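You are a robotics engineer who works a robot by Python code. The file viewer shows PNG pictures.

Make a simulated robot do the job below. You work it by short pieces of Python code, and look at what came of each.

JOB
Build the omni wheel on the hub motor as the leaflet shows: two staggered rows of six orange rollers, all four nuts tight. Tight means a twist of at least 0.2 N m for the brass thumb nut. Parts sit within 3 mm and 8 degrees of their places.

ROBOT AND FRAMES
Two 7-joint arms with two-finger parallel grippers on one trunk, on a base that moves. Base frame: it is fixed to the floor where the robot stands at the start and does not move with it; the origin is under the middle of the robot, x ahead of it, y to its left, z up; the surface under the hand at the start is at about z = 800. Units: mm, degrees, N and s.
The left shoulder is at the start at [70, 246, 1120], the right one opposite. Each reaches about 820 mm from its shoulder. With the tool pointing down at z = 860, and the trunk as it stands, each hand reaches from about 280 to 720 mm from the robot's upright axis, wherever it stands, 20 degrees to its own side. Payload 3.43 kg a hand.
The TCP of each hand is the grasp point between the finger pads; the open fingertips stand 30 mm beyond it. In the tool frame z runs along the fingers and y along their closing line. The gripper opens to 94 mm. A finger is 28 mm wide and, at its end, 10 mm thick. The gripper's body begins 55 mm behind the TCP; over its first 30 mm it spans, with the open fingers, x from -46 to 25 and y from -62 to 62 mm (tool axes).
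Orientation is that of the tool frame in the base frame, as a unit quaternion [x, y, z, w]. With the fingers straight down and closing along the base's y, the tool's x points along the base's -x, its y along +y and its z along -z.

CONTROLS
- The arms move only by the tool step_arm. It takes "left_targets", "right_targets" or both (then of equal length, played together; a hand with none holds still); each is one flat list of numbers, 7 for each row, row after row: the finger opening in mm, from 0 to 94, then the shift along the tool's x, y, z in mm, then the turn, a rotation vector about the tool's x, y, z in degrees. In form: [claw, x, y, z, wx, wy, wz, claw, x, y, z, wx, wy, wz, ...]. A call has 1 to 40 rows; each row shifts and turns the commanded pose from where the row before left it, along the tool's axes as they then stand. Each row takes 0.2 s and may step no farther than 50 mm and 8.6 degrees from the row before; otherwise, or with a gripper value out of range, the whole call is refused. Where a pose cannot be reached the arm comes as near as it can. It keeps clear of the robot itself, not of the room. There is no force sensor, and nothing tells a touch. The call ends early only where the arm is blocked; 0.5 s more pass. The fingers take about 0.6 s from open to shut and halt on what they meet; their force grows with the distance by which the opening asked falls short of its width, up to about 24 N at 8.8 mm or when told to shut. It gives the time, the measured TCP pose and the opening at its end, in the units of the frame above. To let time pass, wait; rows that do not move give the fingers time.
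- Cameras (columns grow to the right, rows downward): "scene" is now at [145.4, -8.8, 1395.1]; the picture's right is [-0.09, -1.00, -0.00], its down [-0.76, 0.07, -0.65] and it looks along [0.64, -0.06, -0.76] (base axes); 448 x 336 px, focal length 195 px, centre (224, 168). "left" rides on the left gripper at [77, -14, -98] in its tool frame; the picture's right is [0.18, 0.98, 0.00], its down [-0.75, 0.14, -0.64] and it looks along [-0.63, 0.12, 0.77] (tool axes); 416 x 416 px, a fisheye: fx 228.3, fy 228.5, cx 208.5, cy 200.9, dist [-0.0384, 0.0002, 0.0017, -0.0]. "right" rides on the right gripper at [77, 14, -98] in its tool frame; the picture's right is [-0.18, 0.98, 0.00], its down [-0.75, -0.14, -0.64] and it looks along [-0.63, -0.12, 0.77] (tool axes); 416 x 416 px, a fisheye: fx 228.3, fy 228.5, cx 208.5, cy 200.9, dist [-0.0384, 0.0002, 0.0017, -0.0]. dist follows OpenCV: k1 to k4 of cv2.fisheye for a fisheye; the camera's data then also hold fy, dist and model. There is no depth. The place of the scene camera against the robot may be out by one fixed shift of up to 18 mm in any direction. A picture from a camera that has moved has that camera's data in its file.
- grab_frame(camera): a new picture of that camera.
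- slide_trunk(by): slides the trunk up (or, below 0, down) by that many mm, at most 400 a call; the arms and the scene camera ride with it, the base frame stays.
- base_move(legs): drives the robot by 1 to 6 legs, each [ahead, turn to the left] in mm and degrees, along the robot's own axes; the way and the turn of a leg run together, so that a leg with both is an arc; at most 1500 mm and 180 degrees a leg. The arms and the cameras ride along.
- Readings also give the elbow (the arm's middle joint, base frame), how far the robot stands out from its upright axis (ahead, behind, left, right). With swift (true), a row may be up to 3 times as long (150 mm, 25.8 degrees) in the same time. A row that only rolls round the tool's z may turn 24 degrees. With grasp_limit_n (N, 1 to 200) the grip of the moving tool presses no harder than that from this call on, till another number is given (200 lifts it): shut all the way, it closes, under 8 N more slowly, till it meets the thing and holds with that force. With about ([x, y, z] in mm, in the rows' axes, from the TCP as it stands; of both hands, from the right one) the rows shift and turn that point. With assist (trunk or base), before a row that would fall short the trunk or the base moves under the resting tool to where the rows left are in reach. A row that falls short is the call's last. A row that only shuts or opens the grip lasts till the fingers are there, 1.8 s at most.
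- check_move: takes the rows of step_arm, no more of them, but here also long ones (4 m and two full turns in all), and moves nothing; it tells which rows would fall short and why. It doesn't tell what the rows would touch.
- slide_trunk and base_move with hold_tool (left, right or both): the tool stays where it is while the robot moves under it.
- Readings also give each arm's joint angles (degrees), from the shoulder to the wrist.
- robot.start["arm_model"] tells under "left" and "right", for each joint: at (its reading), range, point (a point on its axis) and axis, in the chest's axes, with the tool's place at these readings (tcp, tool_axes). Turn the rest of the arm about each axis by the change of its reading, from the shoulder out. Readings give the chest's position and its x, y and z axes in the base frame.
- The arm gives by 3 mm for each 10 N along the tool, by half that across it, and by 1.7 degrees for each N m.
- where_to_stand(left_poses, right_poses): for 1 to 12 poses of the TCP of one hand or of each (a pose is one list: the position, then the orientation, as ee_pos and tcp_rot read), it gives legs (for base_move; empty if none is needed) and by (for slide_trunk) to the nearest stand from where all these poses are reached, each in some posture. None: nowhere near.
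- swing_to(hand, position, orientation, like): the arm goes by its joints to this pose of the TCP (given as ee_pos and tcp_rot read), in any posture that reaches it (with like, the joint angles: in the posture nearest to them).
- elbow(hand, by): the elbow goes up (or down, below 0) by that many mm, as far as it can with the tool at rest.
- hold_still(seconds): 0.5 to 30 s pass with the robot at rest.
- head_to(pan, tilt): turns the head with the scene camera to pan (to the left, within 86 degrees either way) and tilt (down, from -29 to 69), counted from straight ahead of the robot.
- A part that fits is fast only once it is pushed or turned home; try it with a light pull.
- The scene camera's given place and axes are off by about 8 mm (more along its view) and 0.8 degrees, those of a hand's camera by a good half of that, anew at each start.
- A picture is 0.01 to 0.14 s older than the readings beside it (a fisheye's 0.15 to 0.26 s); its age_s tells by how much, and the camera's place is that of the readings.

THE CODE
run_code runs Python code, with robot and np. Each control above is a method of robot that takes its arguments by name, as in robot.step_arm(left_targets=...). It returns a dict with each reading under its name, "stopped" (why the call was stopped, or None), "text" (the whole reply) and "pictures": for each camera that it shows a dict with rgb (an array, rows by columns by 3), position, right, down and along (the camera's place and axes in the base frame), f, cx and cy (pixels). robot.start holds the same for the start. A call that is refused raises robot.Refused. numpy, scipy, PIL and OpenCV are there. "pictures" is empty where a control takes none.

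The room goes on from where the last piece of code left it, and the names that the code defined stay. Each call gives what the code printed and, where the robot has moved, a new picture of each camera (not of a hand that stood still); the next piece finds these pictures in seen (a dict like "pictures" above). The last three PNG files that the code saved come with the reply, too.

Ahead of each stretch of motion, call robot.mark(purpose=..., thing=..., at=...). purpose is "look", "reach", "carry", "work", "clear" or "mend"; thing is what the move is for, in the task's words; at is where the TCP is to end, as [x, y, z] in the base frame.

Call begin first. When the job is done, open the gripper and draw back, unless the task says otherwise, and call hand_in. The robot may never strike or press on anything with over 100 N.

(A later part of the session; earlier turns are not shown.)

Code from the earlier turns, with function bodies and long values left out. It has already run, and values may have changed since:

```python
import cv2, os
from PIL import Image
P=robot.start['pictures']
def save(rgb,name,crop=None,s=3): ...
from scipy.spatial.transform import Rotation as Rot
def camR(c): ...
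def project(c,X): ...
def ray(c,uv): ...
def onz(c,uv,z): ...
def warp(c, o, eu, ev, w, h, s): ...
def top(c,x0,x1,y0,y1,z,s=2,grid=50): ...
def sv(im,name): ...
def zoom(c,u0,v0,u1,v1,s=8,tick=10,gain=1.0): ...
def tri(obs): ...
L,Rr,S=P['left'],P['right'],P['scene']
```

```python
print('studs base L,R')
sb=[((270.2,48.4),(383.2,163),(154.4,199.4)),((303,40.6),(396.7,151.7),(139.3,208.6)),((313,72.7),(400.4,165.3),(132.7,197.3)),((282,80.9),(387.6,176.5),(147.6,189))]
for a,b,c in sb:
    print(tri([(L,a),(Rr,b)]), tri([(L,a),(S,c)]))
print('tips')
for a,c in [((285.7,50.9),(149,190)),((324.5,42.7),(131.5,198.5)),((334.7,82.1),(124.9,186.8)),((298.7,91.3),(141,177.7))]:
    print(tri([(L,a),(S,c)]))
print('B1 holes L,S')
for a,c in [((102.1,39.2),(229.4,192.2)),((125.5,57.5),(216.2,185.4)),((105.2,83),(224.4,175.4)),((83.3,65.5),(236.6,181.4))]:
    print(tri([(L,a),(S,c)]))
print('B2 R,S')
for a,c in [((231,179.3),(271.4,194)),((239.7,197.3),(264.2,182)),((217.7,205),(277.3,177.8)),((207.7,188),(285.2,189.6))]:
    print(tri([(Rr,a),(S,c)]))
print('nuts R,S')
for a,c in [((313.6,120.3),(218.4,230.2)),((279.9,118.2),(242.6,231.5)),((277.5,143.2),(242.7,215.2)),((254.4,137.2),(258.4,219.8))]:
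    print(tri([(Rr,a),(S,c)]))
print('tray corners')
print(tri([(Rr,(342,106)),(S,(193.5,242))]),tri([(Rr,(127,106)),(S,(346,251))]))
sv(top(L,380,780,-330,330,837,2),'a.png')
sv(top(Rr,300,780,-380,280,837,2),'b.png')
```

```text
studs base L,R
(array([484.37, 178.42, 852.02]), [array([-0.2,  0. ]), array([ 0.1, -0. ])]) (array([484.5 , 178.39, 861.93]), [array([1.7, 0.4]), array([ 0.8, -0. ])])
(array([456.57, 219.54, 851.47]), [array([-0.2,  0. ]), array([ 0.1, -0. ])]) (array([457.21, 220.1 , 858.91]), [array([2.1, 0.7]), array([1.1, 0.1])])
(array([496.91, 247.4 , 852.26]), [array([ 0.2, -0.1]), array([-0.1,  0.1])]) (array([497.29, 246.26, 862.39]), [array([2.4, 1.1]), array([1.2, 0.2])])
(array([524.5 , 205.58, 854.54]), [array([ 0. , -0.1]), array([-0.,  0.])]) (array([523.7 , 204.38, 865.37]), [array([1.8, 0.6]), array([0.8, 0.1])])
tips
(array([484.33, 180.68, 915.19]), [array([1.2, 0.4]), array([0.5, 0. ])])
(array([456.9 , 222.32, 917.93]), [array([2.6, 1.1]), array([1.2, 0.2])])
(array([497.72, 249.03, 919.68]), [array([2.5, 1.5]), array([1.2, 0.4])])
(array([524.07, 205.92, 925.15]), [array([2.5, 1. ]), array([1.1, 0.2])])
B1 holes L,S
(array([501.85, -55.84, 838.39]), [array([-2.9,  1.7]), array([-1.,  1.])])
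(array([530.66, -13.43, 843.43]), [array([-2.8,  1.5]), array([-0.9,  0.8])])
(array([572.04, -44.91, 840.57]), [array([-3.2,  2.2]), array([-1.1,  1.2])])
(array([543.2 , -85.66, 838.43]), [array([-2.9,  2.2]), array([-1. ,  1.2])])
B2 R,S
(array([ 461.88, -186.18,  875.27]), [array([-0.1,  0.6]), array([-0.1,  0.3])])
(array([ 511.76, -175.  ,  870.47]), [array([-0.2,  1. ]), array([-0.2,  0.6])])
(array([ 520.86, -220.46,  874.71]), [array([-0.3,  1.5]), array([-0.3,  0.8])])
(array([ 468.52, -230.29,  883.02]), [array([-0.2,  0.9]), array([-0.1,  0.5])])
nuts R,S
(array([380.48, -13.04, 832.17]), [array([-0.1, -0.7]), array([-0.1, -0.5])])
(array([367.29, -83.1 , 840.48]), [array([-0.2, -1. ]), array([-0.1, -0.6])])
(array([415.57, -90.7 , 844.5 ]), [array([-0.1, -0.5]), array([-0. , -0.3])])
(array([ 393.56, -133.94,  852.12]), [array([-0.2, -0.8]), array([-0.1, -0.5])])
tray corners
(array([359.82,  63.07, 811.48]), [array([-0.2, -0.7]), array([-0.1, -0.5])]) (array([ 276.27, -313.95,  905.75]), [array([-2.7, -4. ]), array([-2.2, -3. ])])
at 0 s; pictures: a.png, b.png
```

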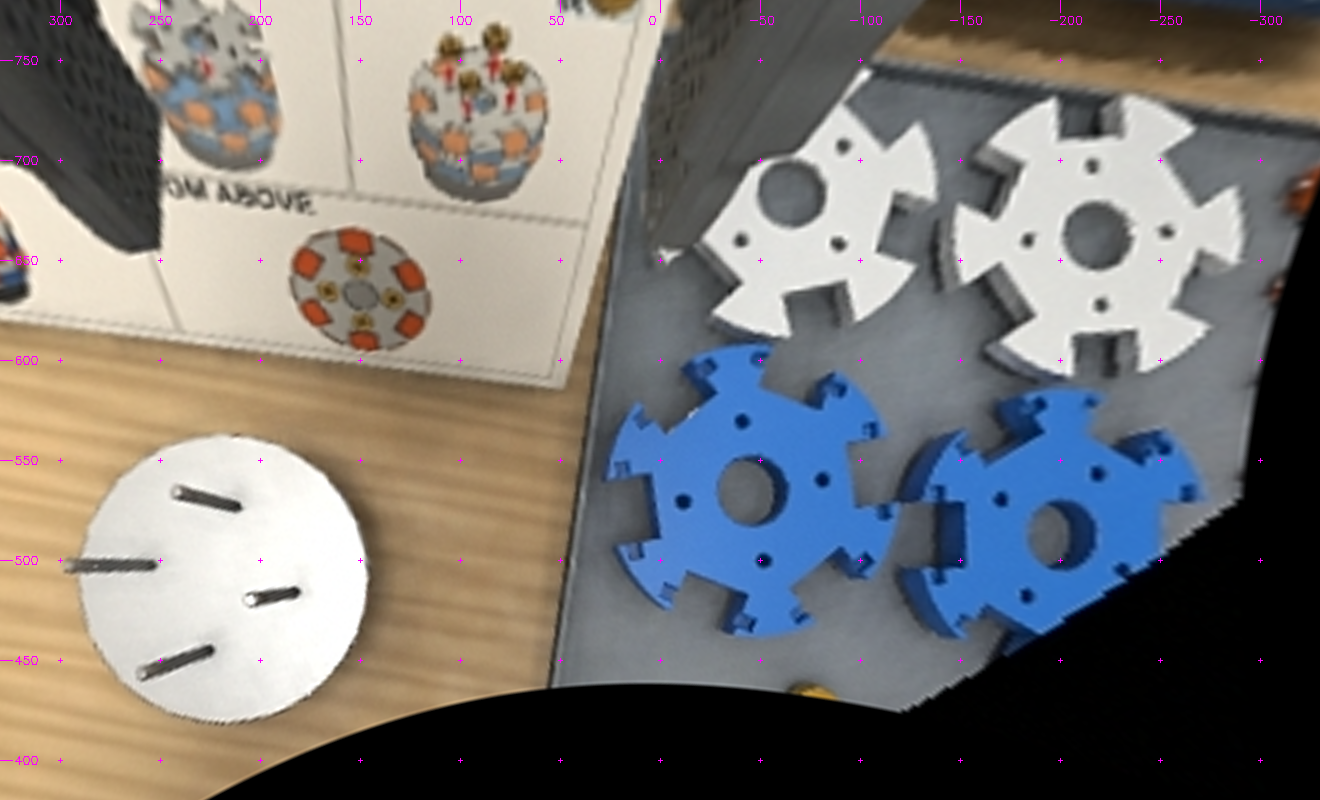

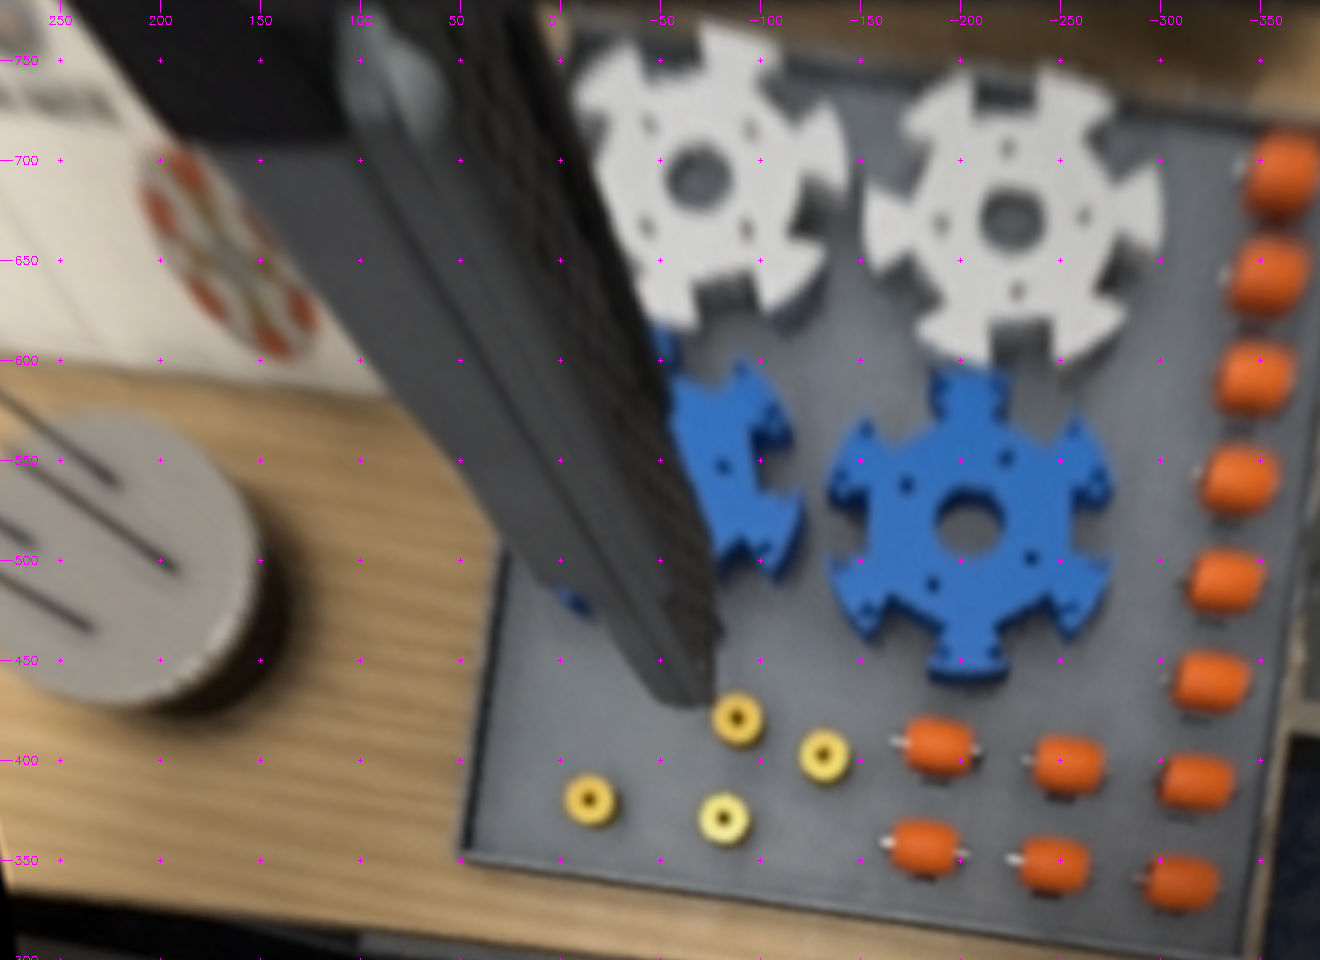

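```python
def Rdown(yaw,tiltx=0,tilty=0):
    return Rot.from_euler('z',yaw,degrees=True)*Rot.from_quat([0,1,0,0])*Rot.from_euler('xy',[tiltx,tilty],degrees=True)
def pose(p,yaw): return list(map(float,p))+list(map(float,Rdown(yaw).as_quat()))
poses=[pose([555,213,900],0),pose([490,278,900],-90),pose([535,258,990],-135),pose([425,213,900],0),pose([690,-65,860],0),pose([690,-30,930],0),pose([695,-365,855],-7),pose([340,-312,855],-7),pose([355,-182,855],-7),pose([380,-13,855],0)]
r=robot.where_to_stand(right_poses=poses); print(r['text'])
sv(zoom(S,60,230,380,336,4,20,2.0),'a.png')
sv(zoom(Rr,100,0,416,120,4,20,2.0),'b.png')
sv(zoom(S,0,0,448,336,3,20,1.2),'c.png')
```

```text
legs: [[0.0, 45.0], [-106.1, 0.0], [0.0, 15.0]]
by: 100.0
at 0 s; pictures: scene, a.png, b.png, c.png
```

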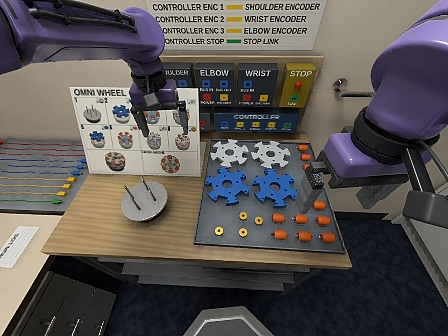

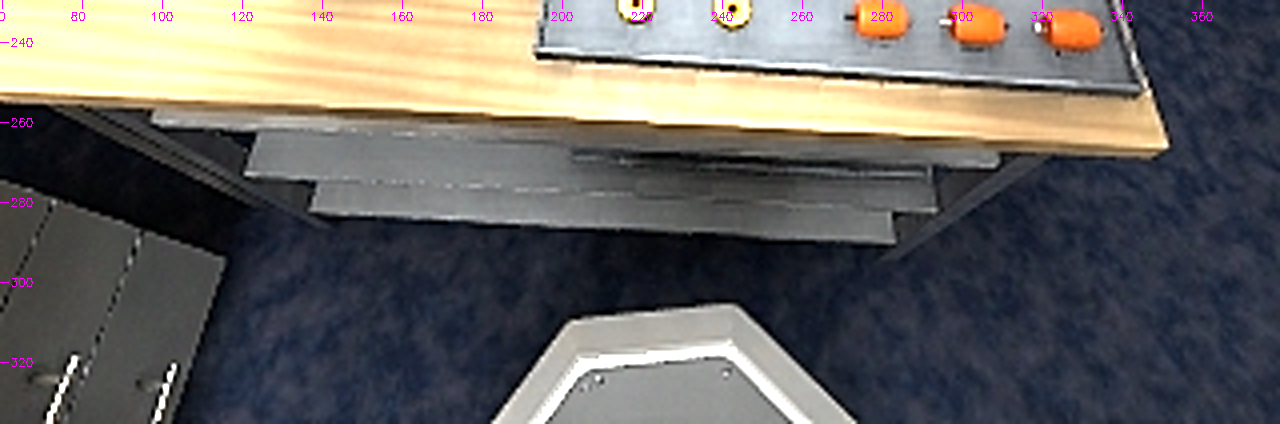

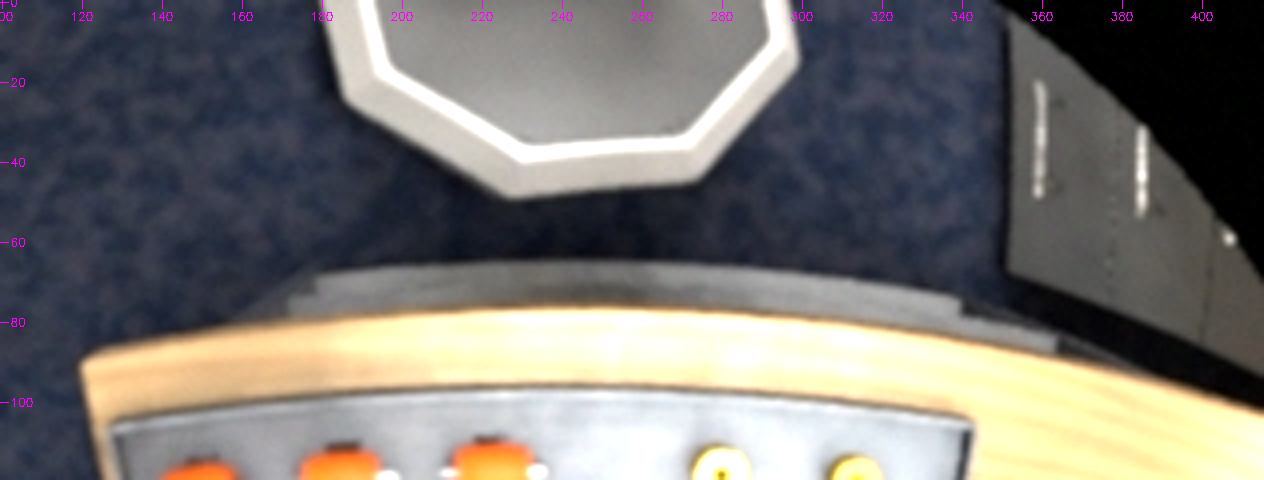

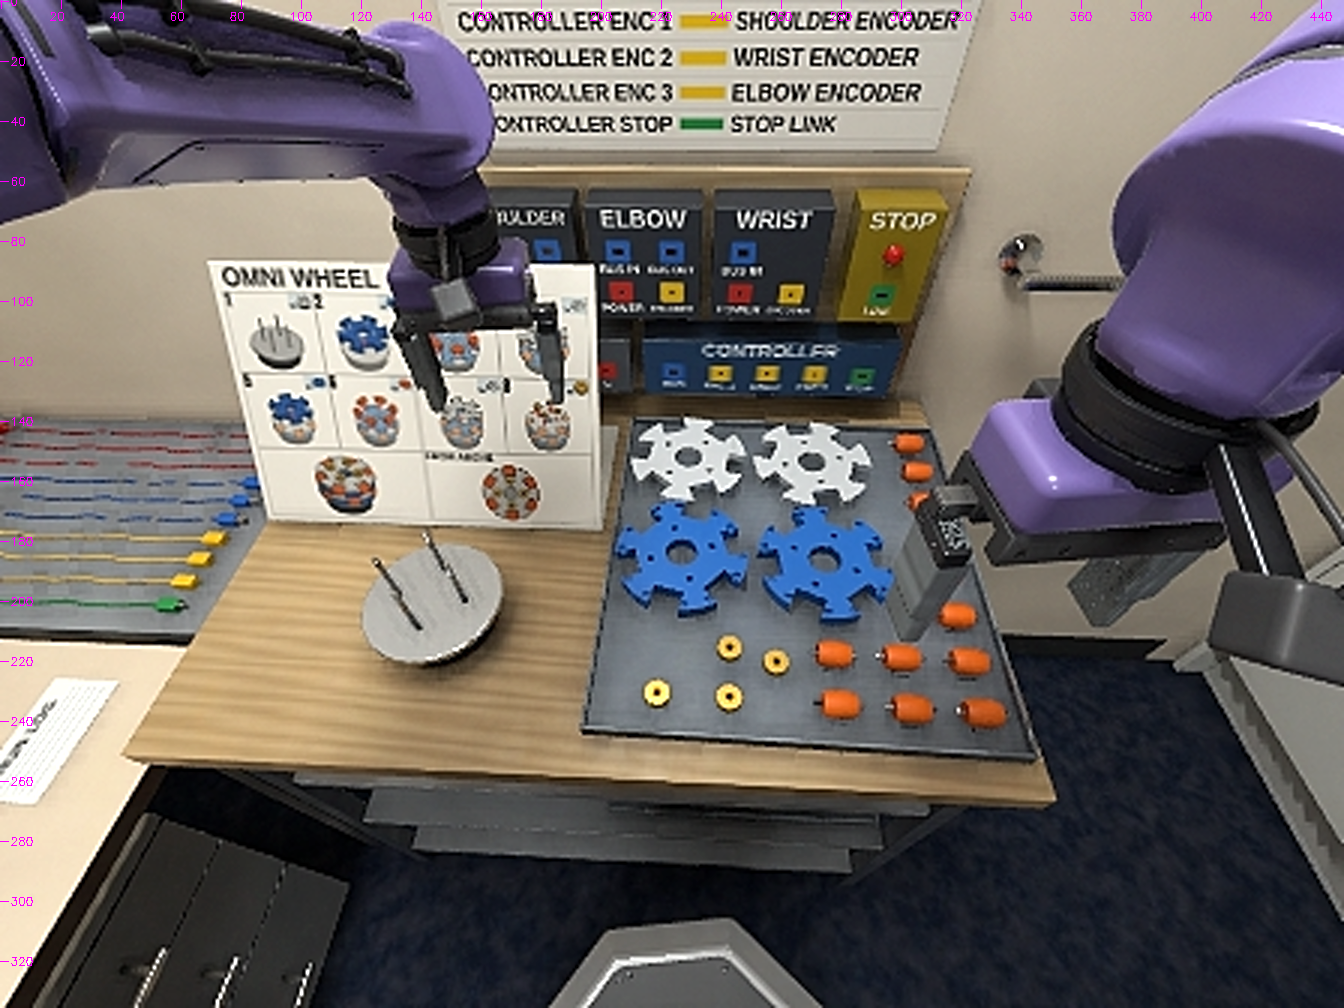

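```python
AM=robot.start['arm_model']
from scipy.optimize import least_squares
def rodr(a,t):
    K=np.array([[0,-a[2],a[1]],[a[2],0,-a[0]],[-a[1],a[0],0]]); return np.eye(3)+np.sin(t)*K+(1-np.cos(t))*K@K
def fk(side,q,full=False):
    m=AM[side]; R=np.eye(3); t=np.zeros(3); pts=[];axs=[]
    for i in range(7):
        a=np.array(m['axis'][i]); a=a/np.linalg.norm(a); p=np.array(m['point'][i])
        pts.append(R@p+t); axs.append(R@a)
        Ri=rodr(a,np.radians(q[i]-m['at'][i])); ti=p-Ri@p
        t=R@ti+t; R=R@Ri
    P_=R@np.array(m['tcp'])+t; Rt=R@np.array(m['tool_axes']).T
    return (P_,Rt,np.array(pts),np.array(axs)) if full else (P_,Rt)
def ik(side,p,R,q0,it=80,margin=2):
    q=np.array(q0,float); rg=np.array(AM[side]['range']); lo=rg[:,0]+margin; hi=rg[:,1]-margin
    for k in range(it):
        P_,Rt,pts,axs=fk(side,q,True)
        e=np.r_[p-P_,200*Rot.from_matrix(R@Rt.T).as_rotvec()]
        if np.linalg.norm(e)<0.05: break
        J=np.vstack([np.cross(axs,P_-pts).T,200*axs.T])
        w=np.ones(7)
        for rep in range(3):
            Jw=J*w; dq=w*(Jw.T@np.linalg.solve(Jw@Jw.T+25*np.eye(6),e))
            bad=((q<=lo+1e-6)&(dq<0))|((q>=hi-1e-6)&(dq>0))
            if not bad.any(): break
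            w[bad]=0
        dq=np.degrees(dq); dq*=min(1,15/np.abs(dq).max())
        q=np.clip(q+dq,lo,hi)
    return q,np.linalg.norm(e)
def tochest(p,R,bx,by,h,cz):
    Rb=Rot.from_euler('z',h,degrees=True).as_matrix()
    return Rb.T@(np.array(p,float)-[bx,by,cz]),Rb.T@R
q0=AM['right']['at']
print(tri([(Rr,(225,49)),(S,(243.5,305.5))]),tri([(Rr,(274,45)),(S,(202,309.5))]))
print('shelf',tri([(Rr,(179,68.5)),(S,(282.5,290))]),tri([(Rr,(339.5,74.5)),(S,(137.5,282))]))
print('cab',tri([(Rr,(351,67)),(S,(115.5,294))]))
for (bx,by,h,cz) in [(0,0,0,1120),(0,0,20,1120),(0,0,30,1120),(0,0,30,1180),(0,0,40,1180),(0,0,35,1220)]:
    out=[]
    for ps in poses:
        p,R=tochest(ps[:3],Rot.from_quat(ps[3:]).as_matrix(),bx,by,h,cz)
        q,e=ik('right',p,R,q0); out.append((round(e),q.round().astype(int).tolist()))
    print(bx,by,h,cz); [print('   ',o) for o in out]
```

```text
(array([ 252.12, -117.66,  148.1 ]), [array([-0.9, -1.4]), array([-0.7, -1.6])]) (array([251.11,  95.25, 193.32]), [array([-0.8, -1.5]), array([-0.5, -1.8])])
shelf (array([ 301.39, -333.89,  172.84]), [array([-1.2, -1.8]), array([-1.1, -2.1])]) (array([409.78, 459.77, 135.81]), [array([-0.1, -0.4]), array([-0. , -0.4])])
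cab (array([383.45, 632.4 ,  -5.44]), [array([-0. ,  0.1]), array([-0. ,  0.1])])
0 0 0 1120
    (60, [89, -21, 82, 35, 67, 93, -145])
    (69, [91, -21, 81, 51, 71, 85, -40])
    (92, [95, -21, 94, 37, 60, 100, -6])
    (9, [89, -21, 85, 57, 60, 103, -133])
    (35, [90, 0, 70, 32, 78, 87, -170])
    (41, [96, -3, 71, 31, 79, 93, -170])
    (132, [104, 39, 53, 49, 83, 76, -170])
    (0, [134, 90, 30, 137, 50, 95, -154])
    (0, [119, 52, 46, 134, 68, 75, -119])
    (0, [112, 16, 58, 113, 82, 69, -111])
0 0 20 1120
    (0, [102, -2, 59, 53, 94, 88, -138])
    (0, [102, -13, 59, 49, 96, 89, -42])
    (0, [109, -13, 58, 40, 99, 101, -12])
    (0, [111, 3, 62, 84, 93, 79, -111])
    (0, [102, 34, 55, 63, 89, 83, -162])
    (0, [108, 30, 56, 61, 89, 91, -164])
    (90, [136, 59, 6, 70, 102, 65, -170])
    (24, [93, 129, 69, 142, 48, 100, -170])
    (32, [134, 95, 28, 142, 47, 102, -136])
    (0, [116, 44, 50, 132, 70, 73, -99])
0 0 30 1120
    (0, [107, 17, 58, 72, 90, 84, -128])
    (0, [106, 6, 60, 68, 92, 85, -30])
    (0, [114, 8, 60, 63, 95, 95, 2])
    (0, [113, 17, 60, 97, 89, 78, -103])
    (0, [110, 53, 48, 78, 85, 80, -156])
    (0, [115, 49, 51, 76, 84, 90, -158])
    (36, [15, 96, 145, 82, 71, 78, -170])
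    (32, [65, 145, 81, 142, 70, 73, -170])
    (56, [135, 131, 34, 142, 16, 137, -170])
    (0, [121, 61, 42, 141, 62, 78, -96])
0 0 30 1180
    (0, [100, 16, 58, 70, 89, 79, -126])
    (0, [99, 4, 60, 66, 89, 80, -28])
    (0, [108, 9, 60, 64, 92, 89, 6])
    (0, [106, 16, 58, 94, 85, 73, -99])
    (0, [102, 51, 48, 74, 88, 72, -154])
    (0, [108, 48, 51, 75, 86, 82, -155])
    (33, [14, 89, 145, 77, 67, 75, -170])
    (13, [82, 145, 60, 142, 46, 77, -165])
    (35, [129, 136, 26, 142, 12, 119, -162])
    (0, [111, 56, 40, 136, 54, 70, -89])
0 0 40 1180
    (0, [104, 33, 55, 84, 84, 76, -118])
    (0, [101, 22, 59, 81, 84, 78, -19])
    (0, [111, 27, 59, 80, 87, 88, 14])
    (0, [108, 31, 55, 106, 79, 72, -92])
    (0, [118, 67, 31, 85, 87, 69, -151])
    (0, [122, 66, 38, 87, 81, 82, -152])
    (32, [32, 102, 111, 79, 86, 63, -170])
    (9, [39, 145, 69, 142, 71, 30, -146])
    (49, [108, 145, 43, 142, 28, 103, -160])
    (8, [112, 76, 35, 142, 45, 78, -94])
0 0 35 1220
    (0, [97, 23, 56, 74, 86, 73, -120])
    (0, [95, 12, 59, 71, 84, 75, -22])
    (0, [105, 18, 60, 72, 88, 84, 13])
    (0, [102, 22, 55, 98, 79, 69, -94])
    (0, [101, 57, 43, 76, 90, 65, -151])
    (0, [108, 56, 46, 79, 85, 76, -151])
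    (27, [0, 93, 145, 73, 81, 64, -170])
    (0, [72, 145, 54, 140, 44, 58, -152])
    (22, [117, 144, 28, 142, 12, 103, -157])
    (0, [106, 61, 35, 136, 45, 67, -84])
at 0 s; pictures: none, as the robot has not moved
```

```python
def dist_sw(side,q):
    P_,Rt,pts,axs=fk(side,q,True); return np.linalg.norm(pts[5]-pts[1])
for e in (2,10,20,30,40,60,120,134,140,144):
    q=np.array(q0); q[3]=e; print(e,round(dist_sw('right',q)),end='; ')
print()
test=[('hubFL',[535,258,925],-135),('hubFLup',[535,258,990],45),('hubL',[500,276,899],-100),('hubN',[428,224,899],-10),('hubR',[480,150,899],-100),('W1',[650,-68,858],-90),('farR',[692,-361,860],-187),('farR2',[692,-361,860],-7),('n1',[358,-182,860],-187),('n1b',[358,-182,860],-7),('n1up',[358,-182,940],-187),('n3',[339,-311,860],-187),('n3b',[339,-311,860],-7),('mid',[490,-333,860],-187),('midb',[490,-333,860],-7),('nut',[367,-83,850],-60),('B2',[500,-203,855],-60)]
def stand(bx,by,h,cz,qs=q0,show=True):
    print('stand',bx,by,h,cz)
    for n,p,yw in test:
        pc,R=tochest(p,Rdown(yw).as_matrix(),bx,by,h,cz)
        best=None
        for j7 in (-140,-60,20):
            qq=np.array(qs,float); qq[6]=j7
            q,e=ik('right',pc,R,qq)
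            if best is None or e<best[1]-0.1: best=(q,e)
        q,e=best
        el=Rot.from_euler('z',h,degrees=True).apply(fk('right',q,True)[2][3])+[bx,by,cz]
        print('   ',n,round(e),q.round().astype(int).tolist(),el.round())
qs=[110,50,50,100,80,80,-100]
stand(0,0,20,1200,qs); stand(0,0,25,1240,qs); stand(0,0,15,1160,qs)
```

```text
2 625; 10 627; 20 625; 30 618; 40 607; 60 570; 120 365; 134 301; 140 272; 144 253; 
stand 0 0 20 1200
    hubFL 0 [90, -12, 66, 37, 83, 90, -5] [ 381.  -31. 1189.]
    hubFLup 0 [87, -8, 91, 42, 52, 108, 170] [ 391.  -45. 1187.]
    hubL 0 [88, -14, 65, 40, 82, 87, -33] [ 373.  -22. 1178.]
    hubN 0 [96, 1, 64, 77, 80, 79, -100] [ 414.  -86. 1216.]
    hubR 0 [95, 16, 65, 86, 75, 79, -15] [ 436. -158. 1215.]
    W1 0 [94, 38, 57, 72, 83, 73, -61] [ 433. -275. 1199.]
    farR 0 [108, 37, -5, 54, 9, -59, -170] [ 424. -297. 1241.]
    farR2 60 [112, 63, 30, 65, 93, 64, -170] [ 370. -395. 1230.]
    n1 4 [136, 9, -9, 142, 0, 7, -170] [ 374. -181. 1384.]
    n1b 4 [117, 92, 27, 142, 37, 83, -121] [ 263. -475. 1178.]
    n1up 31 [153, 3, -12, 142, 15, -20, -170] [ 304. -173. 1444.]
    n3 0 [143, 28, -38, 142, -34, 9, -170] [ 358. -294. 1385.]
    n3b 0 [104, 135, 46, 142, 28, 94, -166] [  58. -475. 1133.]
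    mid 0 [141, 35, -27, 114, -17, -20, -170] [ 366. -318. 1361.]
    midb 0 [125, 107, 36, 114, 46, 90, -166] [ 206. -487. 1141.]
    nut 0 [100, 59, 46, 135, 47, 73, -40] [ 389. -373. 1208.]
    B2 0 [110, 77, 41, 116, 60, 73, -81] [ 325. -439. 1207.]
stand 0 0 25 1240
    hubFL 0 [88, -2, 65, 47, 82, 84, 3] [ 412.  -37. 1218.]
    hubFLup 0 [74, 1, 109, 53, 28, 115, 170] [ 413.  -54. 1168.]
    hubL 0 [85, -6, 65, 48, 81, 81, -26] [ 401.  -23. 1204.]
    hubN 0 [92, 6, 62, 81, 77, 74, -94] [ 434.  -77. 1238.]
    hubR 0 [92, 22, 63, 89, 72, 75, -10] [ 455. -151. 1236.]
    W1 0 [90, 45, 56, 74, 82, 67, -58] [ 448. -270. 1224.]
    farR 0 [104, 47, 0, 54, 0, -54, -170] [ 437. -302. 1260.]
    farR2 40 [94, 72, 50, 65, 84, 64, -170] [ 381. -391. 1229.]
    n1 0 [126, 16, -13, 141, -8, 19, -170] [ 422. -171. 1379.]
    n1b 0 [111, 101, 24, 141, 28, 79, -120] [ 259. -467. 1199.]
    n1up 32 [144, 13, -17, 142, 5, -8, -170] [ 367. -180. 1452.]
    n3 0 [133, 36, -40, 138, -39, 19, -170] [ 407. -285. 1378.]
    n3b 0 [99, 139, 42, 138, 29, 82, -162] [  73. -463. 1186.]
    mid 0 [138, 43, -31, 112, -23, -14, -170] [ 395. -319. 1372.]
    midb 0 [118, 114, 38, 112, 45, 83, -165] [ 211. -473. 1172.]
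    nut 0 [94, 64, 42, 134, 39, 69, -35] [ 407. -358. 1229.]
    B2 0 [106, 84, 38, 115, 56, 67, -78] [ 337. -430. 1232.]
stand 0 0 15 1160
    hubFL 4 [85, -21, 90, 25, 54, 104, -16] [ 347.  -26. 1137.]
    hubFLup 3 [92, -21, 90, 26, 56, 111, 161] [ 348.  -26. 1170.]
    hubL 4 [82, -21, 90, 32, 52, 101, -43] [ 345.  -26. 1122.]
    hubN 0 [99, -6, 67, 73, 83, 83, -106] [ 391.  -93. 1193.]
    hubR 0 [99, 9, 67, 81, 78, 84, -21] [ 415. -162. 1194.]
    W1 0 [96, 31, 59, 68, 85, 79, -66] [ 417. -274. 1174.]
    farR 0 [109, 27, -10, 51, 19, -65, -170] [ 409. -287. 1215.]
    farR2 47 [111, 57, 36, 64, 91, 69, -170] [ 357. -399. 1200.]
    n1 6 [145, 3, -5, 142, 9, -5, -170] [ 318. -185. 1380.]
    n1b 6 [120, 82, 34, 142, 48, 84, -121] [ 265. -478. 1167.]
    n1up 22 [162, -5, -7, 142, 24, -31, -170] [ 236. -167. 1426.]
    n3 8 [153, 23, -33, 142, -25, -6, -170] [ 301. -307. 1380.]
    n3b 8 [113, 126, 47, 142, 31, 106, -170] [  65. -492. 1081.]
    mid 0 [144, 27, -23, 114, -10, -27, -170] [ 334. -314. 1347.]
    midb 0 [129, 96, 34, 114, 52, 92, -165] [ 209. -499. 1131.]
    nut 0 [105, 54, 51, 135, 55, 76, -45] [ 370. -383. 1190.]
    B2 0 [113, 70, 45, 115, 65, 77, -84] [ 314. -444. 1187.]
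at 0 s; pictures: none, as the robot has not moved
```

```python
LOG=[]
def snap(cam,tag):
    r=robot.grab_frame(camera=cam); c=dict(r['pictures'][cam]); c['cam']=cam; c['tag']=tag
    if cam!='scene':
        c['tp']=np.array(r[cam+'_ee_pos'],float); c['tq']=np.array(r[cam+'_tcp_rot'],float); c['open']=r[cam+'_opening']
    LOG.append(c); global ST; ST=r
    return c
r=robot.grab_frame(camera='right'); print(r['text'])
R0=snap('right','start'); L0=snap('left','start'); S0=snap('scene','start')
robot.mark(purpose='reach',thing='stand for the tray and the hub motor',at=[355,-51,1235])
r=robot.slide_trunk(by=120); print(r['text'])
R1=snap('right','up'); L1=snap('left','up'); S1=snap('scene','up')
r=robot.base_move(legs=[[0,25]]); print(r['text'])
R2=snap('right','turned'); L2=snap('left','turned'); S2=snap('scene','turned')
```

```text
taken
Traceback (most recent call last):
  File "code9", line 10, in <module>
    R0=snap('right','start'); L0=snap('left','start'); S0=snap('scene','start')
  File "code9", line 6, in snap
    c['tp']=np.array(r[cam+'_ee_pos'],float); c['tq']=np.array(r[cam+'_tcp_rot'],float); c['open']=r[cam+'_opening']
                     ~^^^^^^^^^^^^^^^
KeyError: 'right_ee_pos'
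at 0 s; pictures: none, as the robot has not moved
```

```python
print(r.keys(), {k:v for k,v in r['pictures']['right'].items() if k!='rgb'})
print([m for m in dir(robot) if not m.startswith('_')])
print(np.abs(r['pictures']['right']['rgb'].astype(int)-Rr['rgb']).mean())
r2=robot.grab_frame(camera='right'); print({k:v for k,v in r2['pictures']['right'].items() if k!='rgb'}, np.abs(r2['pictures']['right']['rgb'].astype(int)-r['pictures']['right']['rgb']).mean())
r3=robot.check_move(right_targets=[94,0,0,10,0,0,0]); print(r3)
```

```text
dict_keys(['stopped', 'text', 'taken', 'pictures']) {'position': array([ 224.6, -183.3, 1212.8]), 'right': array([0.18, 0.98, 0.  ]), 'down': array([ 0.75, -0.14,  0.64]), 'along': array([ 0.63, -0.12, -0.77]), 'f': 228.3, 'cx': 208.5, 'cy': 200.9, 'fy': 228.5, 'dist': array([-0.04,  0.  ,  0.  , -0.  ]), 'model': 'fisheye', 'age_s': 0.211}
['Refused', 'start']
4.079477163461538
{'position': array([ 224.6, -183.3, 1212.8]), 'right': array([0.18, 0.98, 0.  ]), 'down': array([ 0.75, -0.14,  0.64]), 'along': array([ 0.63, -0.12, -0.77]), 'f': 228.3, 'cx': 208.5, 'cy': 200.9, 'fy': 228.5, 'dist': array([-0.04,  0.  ,  0.  , -0.  ]), 'model': 'fisheye', 'age_s': 0.211} 5.051401473126233
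{'stopped': None, 'text': 'every row is in reach', 'every row is in reach': '', 'pictures': {}}
at 0 s; pictures: scene
```

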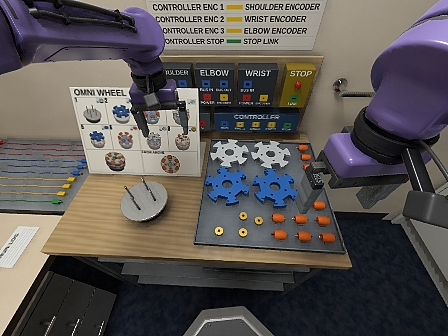

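```python
LOG=[]; ST=robot.start
def snap(cam,tag,n=6):
    acc=0
    for i in range(n):
        r=robot.grab_frame(camera=cam); acc=acc+r['pictures'][cam]['rgb'].astype(np.float32)
    c=dict(r['pictures'][cam]); c['cam']=cam; c['tag']=tag; c['f32']=acc/n; c['rgb']=np.clip(acc/n+.5,0,255).astype(np.uint8)
    if cam!='scene':
        c['tp']=np.array(ST[cam+'_ee_pos'],float); c['tq']=np.array(ST[cam+'_tcp_rot'],float); c['open']=ST[cam+'_opening']; c['q']=ST[cam+'_joint angles']
        if 'CMD' in globals(): c['cmd']=(CMD[cam][0].copy(),CMD[cam][1])
    LOG.append(c)
    return c
R0=snap('right','start'); L0=snap('left','start'); S0=snap('scene','start')
robot.mark(purpose='reach',thing='stand for the tray and the hub motor',at=[355,-51,1235])
ST=robot.slide_trunk(by=120); print(ST['text'])
R1=snap('right','up'); L1=snap('left','up'); S1=snap('scene','up')
ST=robot.base_move(legs=[[0,25]]); print(ST['text'])
R2=snap('right','turned'); L2=snap('left','turned'); S2=snap('scene','turned')
```

```text
clock: 2.1
left_ee_pos: [576.4, 114.3, 1180.4]
left_tcp_rot: [0.0, 1.0, 0.0, 0.0]
left_opening: 93.8
left_joint angles: [143.2, -4.7, 16.8, 72.3, 17.7, -84.4, 42.8]
left_elbow: [262.6, 212.9, 1454.0]
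right_ee_pos: [300.0, -197.4, 1234.9]
right_tcp_rot: [0.0, 1.0, 0.001, 0.0]
right_opening: 94.1
right_joint angles: [154.3, 63.0, 64.4, 134.1, 92.3, 118.0, -153.1]
right_elbow: [152.1, -492.4, 1372.6]
trunk travel left (down, up): [-820.0, 20.0]
robot x, y, heading: [-3.8, -3.9, 0.2]
stands out: [636.0, 272.0, 309.0, 561.0]
chest position: [0.9, -1.2, 1238.1]
chest axes: [[1.0, 0.0, -0.0003], [0.0, 1.0, 0.0001], [0.0003, -0.0001, 1.0]]
head pan, tilt: [-5.2, 49.8]
clock: 4.5
left_ee_pos: [474.0, 346.0, 1182.8]
left_tcp_rot: [-0.217, 0.976, 0.0, 0.0]
left_opening: 93.8
left_joint angles: [143.3, -4.7, 16.8, 72.3, 17.8, -84.6, 42.9]
left_elbow: [149.6, 305.2, 1452.1]
right_ee_pos: [356.1, -52.7, 1234.9]
right_tcp_rot: [-0.216, 0.976, 0.001, 0.0]
right_opening: 94.1
right_joint angles: [154.3, 62.9, 64.4, 134.0, 92.4, 117.9, -153.0]
right_elbow: [340.3, -384.5, 1372.6]
trunk travel left (down, up): [-817.0, 23.0]
robot x, y, heading: [-3.6, 0.7, 24.9]
stands out: [636.0, 272.0, 309.0, 562.0]
chest position: [0.9, -1.6, 1238.1]
chest axes: [[0.9074, 0.4203, 0.0], [-0.4203, 0.9074, 0.0006], [0.0003, -0.0005, 1.0]]
head pan, tilt: [-5.2, 49.8]
at 4 s; pictures: scene, right, left
```

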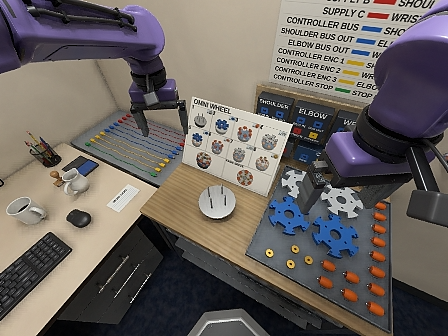

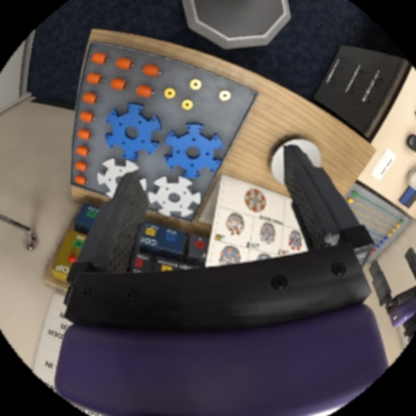

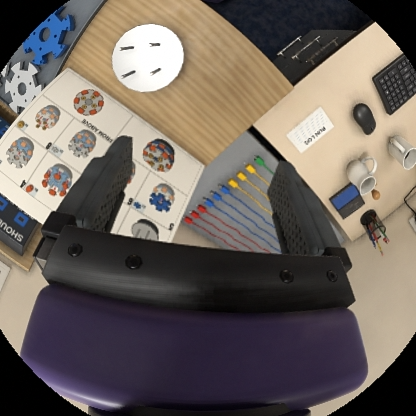

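```python
cs=[tri([(S0,a),(S2,b)]) for a,b in [((69,87),(191,97)),((198,88),(292,124)),((200.5,176),(267,196)),((89,173),(182,161))]]
for c in cs: print(c)
sv(zoom(S2,175,90,300,200,10,0),'a.png')
def view(c,target,fov,n=900,up=(0,0,1)):
    z=np.array(target,float)-c['position']; z/=np.linalg.norm(z); x=np.cross(z,up); x/=np.linalg.norm(x); y=np.cross(z,x)
    h=np.tan(np.radians(fov/2)); return warp(c,c['position']+100*(z-h*x-h*y),x,y,200*h,200*h,n/(200*h))
sv(view(L2,[640,200,900],60,1100,(1,0,0)),'b.png')
sv(view(L1,[640,200,900],55,1100,(1,0,0)),'c.png')
```

```text
(array([ 798.73,  437.45, 1080.76]), [array([ 0.3, -0. ]), array([-0.2, -0. ])])
(array([ 747.52,   18.21, 1085.09]), [array([ 0.6, -0.3]), array([-0.6,  0.1])])
(array([588.38,  34.29, 837.06]), [array([ 0.7, -0.8]), array([-0.9,  0.5])])
(array([650.16, 451.86, 826.37]), [array([ 0.7, -1.1]), array([-0.7,  0.7])])
at 4 s; pictures: a.png, b.png, c.png
```

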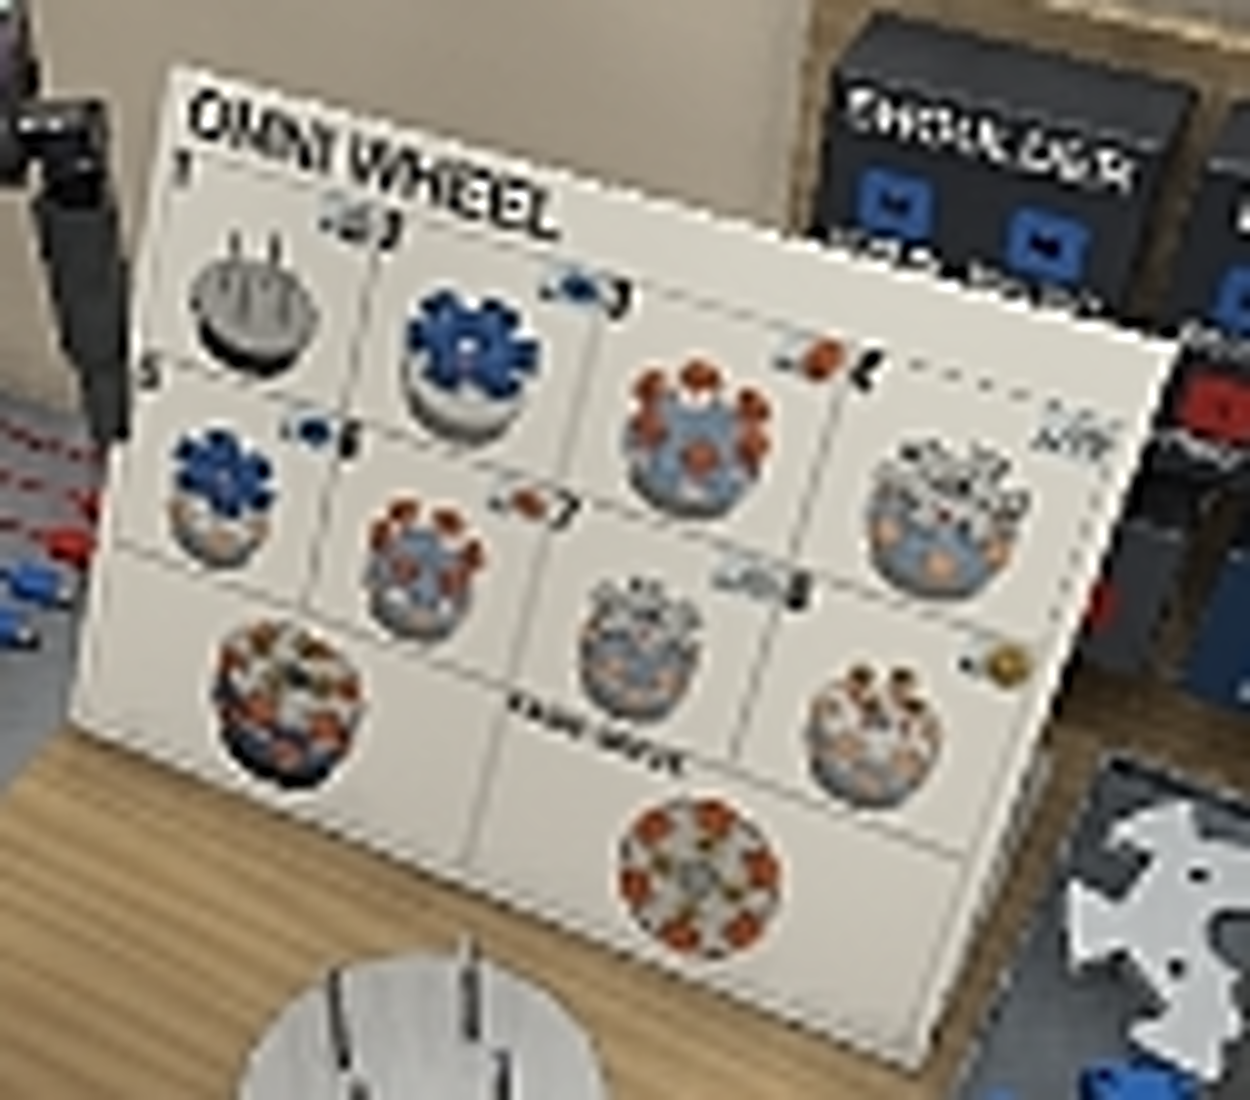

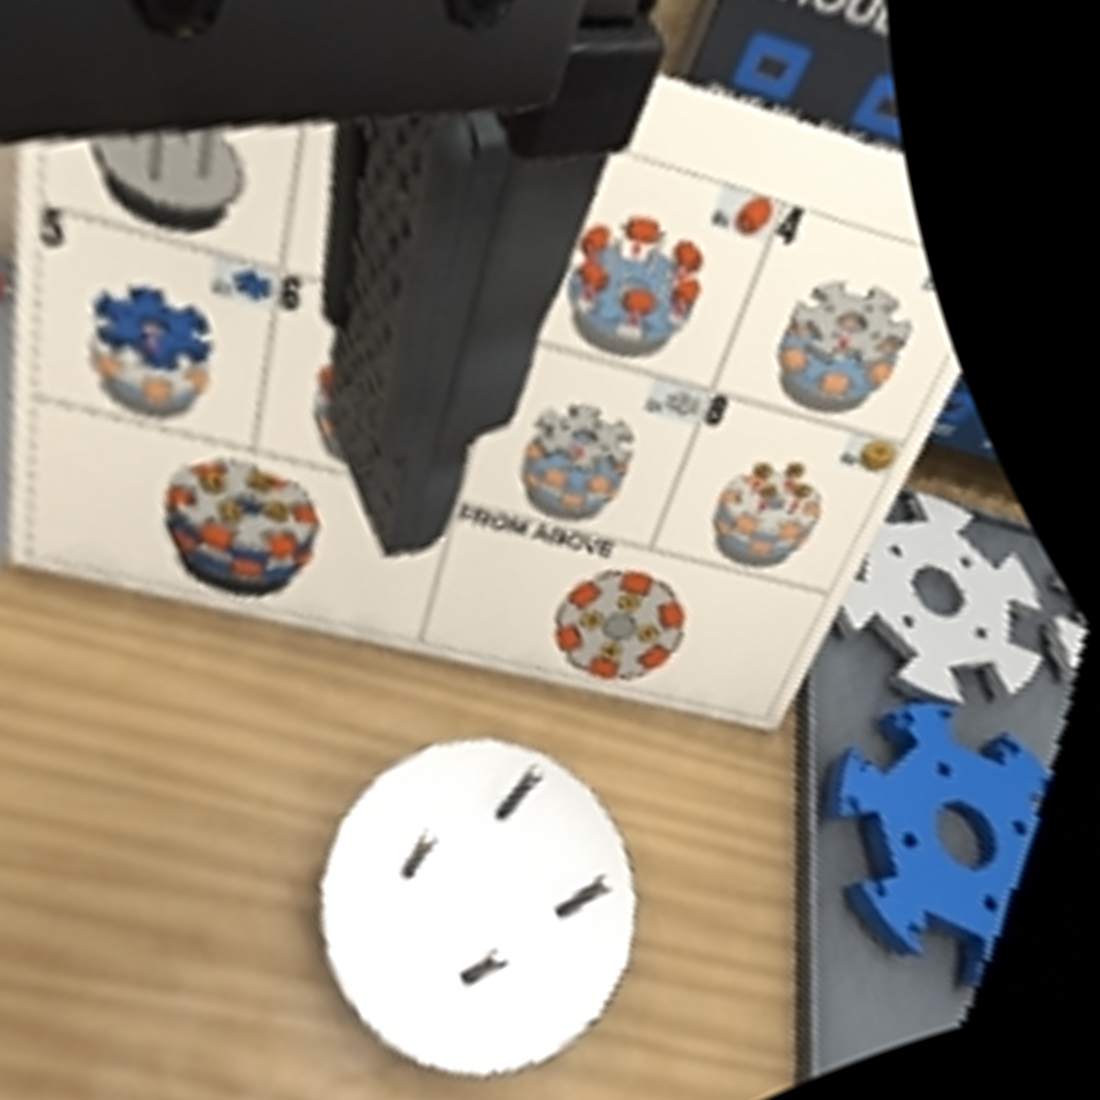

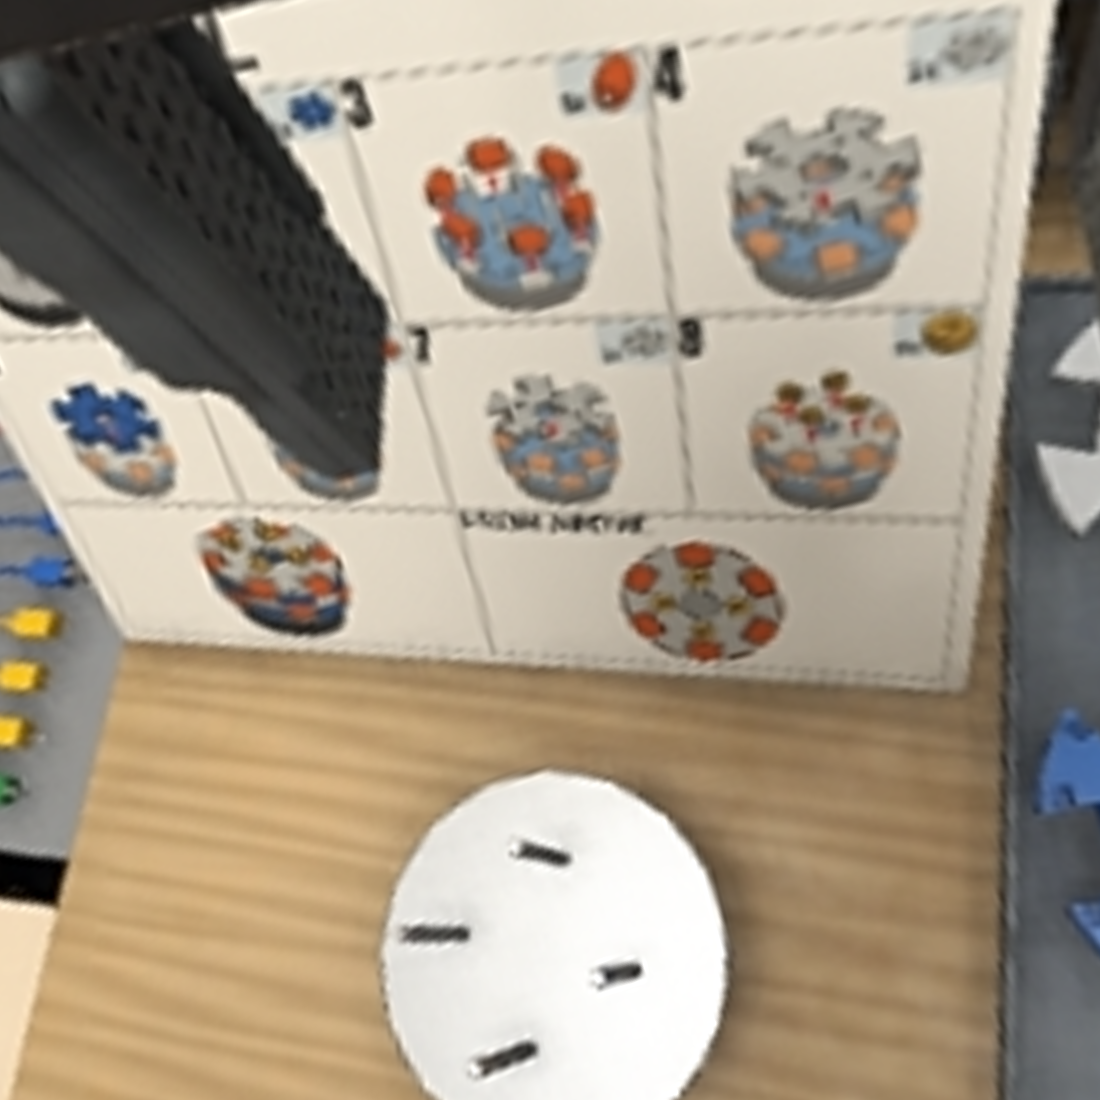

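```python
import time
def mount(side):
    s=1 if side=='right' else -1
    # nominal mount, from the given axes
    a=np.radians(10.6*s); t=np.radians(40)
    right=np.array([-np.sin(a),np.cos(a),0]); fw=np.array([-np.cos(a),-np.sin(a),0])
    along=fw*np.sin(t)+np.array([0,0,np.cos(t)]); down=np.cross(along,right)
    return np.array([77,14*s,-98.]),np.array([right,down,along]).T
for c in (R0,R1,R2,L0,L1,L2):
    Rt=Rot.from_quat(c['tq']).as_matrix(); m,Rm=mount(c['cam'])
    print(c['cam'],Rt.T@(c['position']-c['tp']),np.degrees(Rot.from_matrix(Rt.T@camR(c)@Rm.T).as_rotvec()))
def toolcam(c,dp=np.zeros(3),dr=np.zeros(3)):
    m,Rm=mount(c['cam']); d=dict(c); Rm=Rot.from_rotvec(np.radians(dr)).as_matrix()@Rm
    d['position']=m+dp; d['right'],d['down'],d['along']=Rm.T
    return d
def drawl(im,c,pts,u0,v0,s,col=(0,255,0),closed=False,n=8):
    pts=np.array(pts,float)
    if closed: pts=np.vstack([pts,pts[:1]])
    q=np.concatenate([np.linspace(pts[i],pts[i+1],n) for i in range(len(pts)-1)])
    uv=(project(c,q)-[u0,v0]+.5)*s
    cv2.polylines(im,[np.round(uv*16).astype(np.int32)],False,col,1,cv2.LINE_AA,4)
for c,n in ((R0,'a.png'),(L0,'b.png')):
    tc=toolcam(c); im=zoom(c,40,120,390,290,4,10,1.8)
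    for sg in (1,-1):
        drawl(im,tc,[[14,sg*47,30],[-14,sg*47,30],[-14,sg*57,30],[14,sg*57,30]],40,120,4,closed=True)
        drawl(im,tc,[[14,sg*47,30],[14,sg*47,-30],[-14,sg*47,-30],[-14,sg*47,30]],40,120,4,col=(255,255,0))
    sv(im,n)
sv(zoom(S0,120,60,200,150,12,10,1.6),'c.png')
```

```text
right [ 75.3   12.7  -98.07] [ 0.06 -0.01 -0.03]
right [ 75.7   14.19 -96.87] [0.13 0.04 0.03]
right [ 76.94  14.18 -97.41] [0.14 0.13 0.14]
left [ 77.5 -14.6 -97.2] [-0.02  0.01  0.02]
left [ 77.1 -14.9 -97.7] [-0.04  0.06  0.02]
left [ 76.8  -15.74 -95.2 ] [0.03 0.07 0.22]
at 4 s; pictures: a.png, b.png, c.png
```

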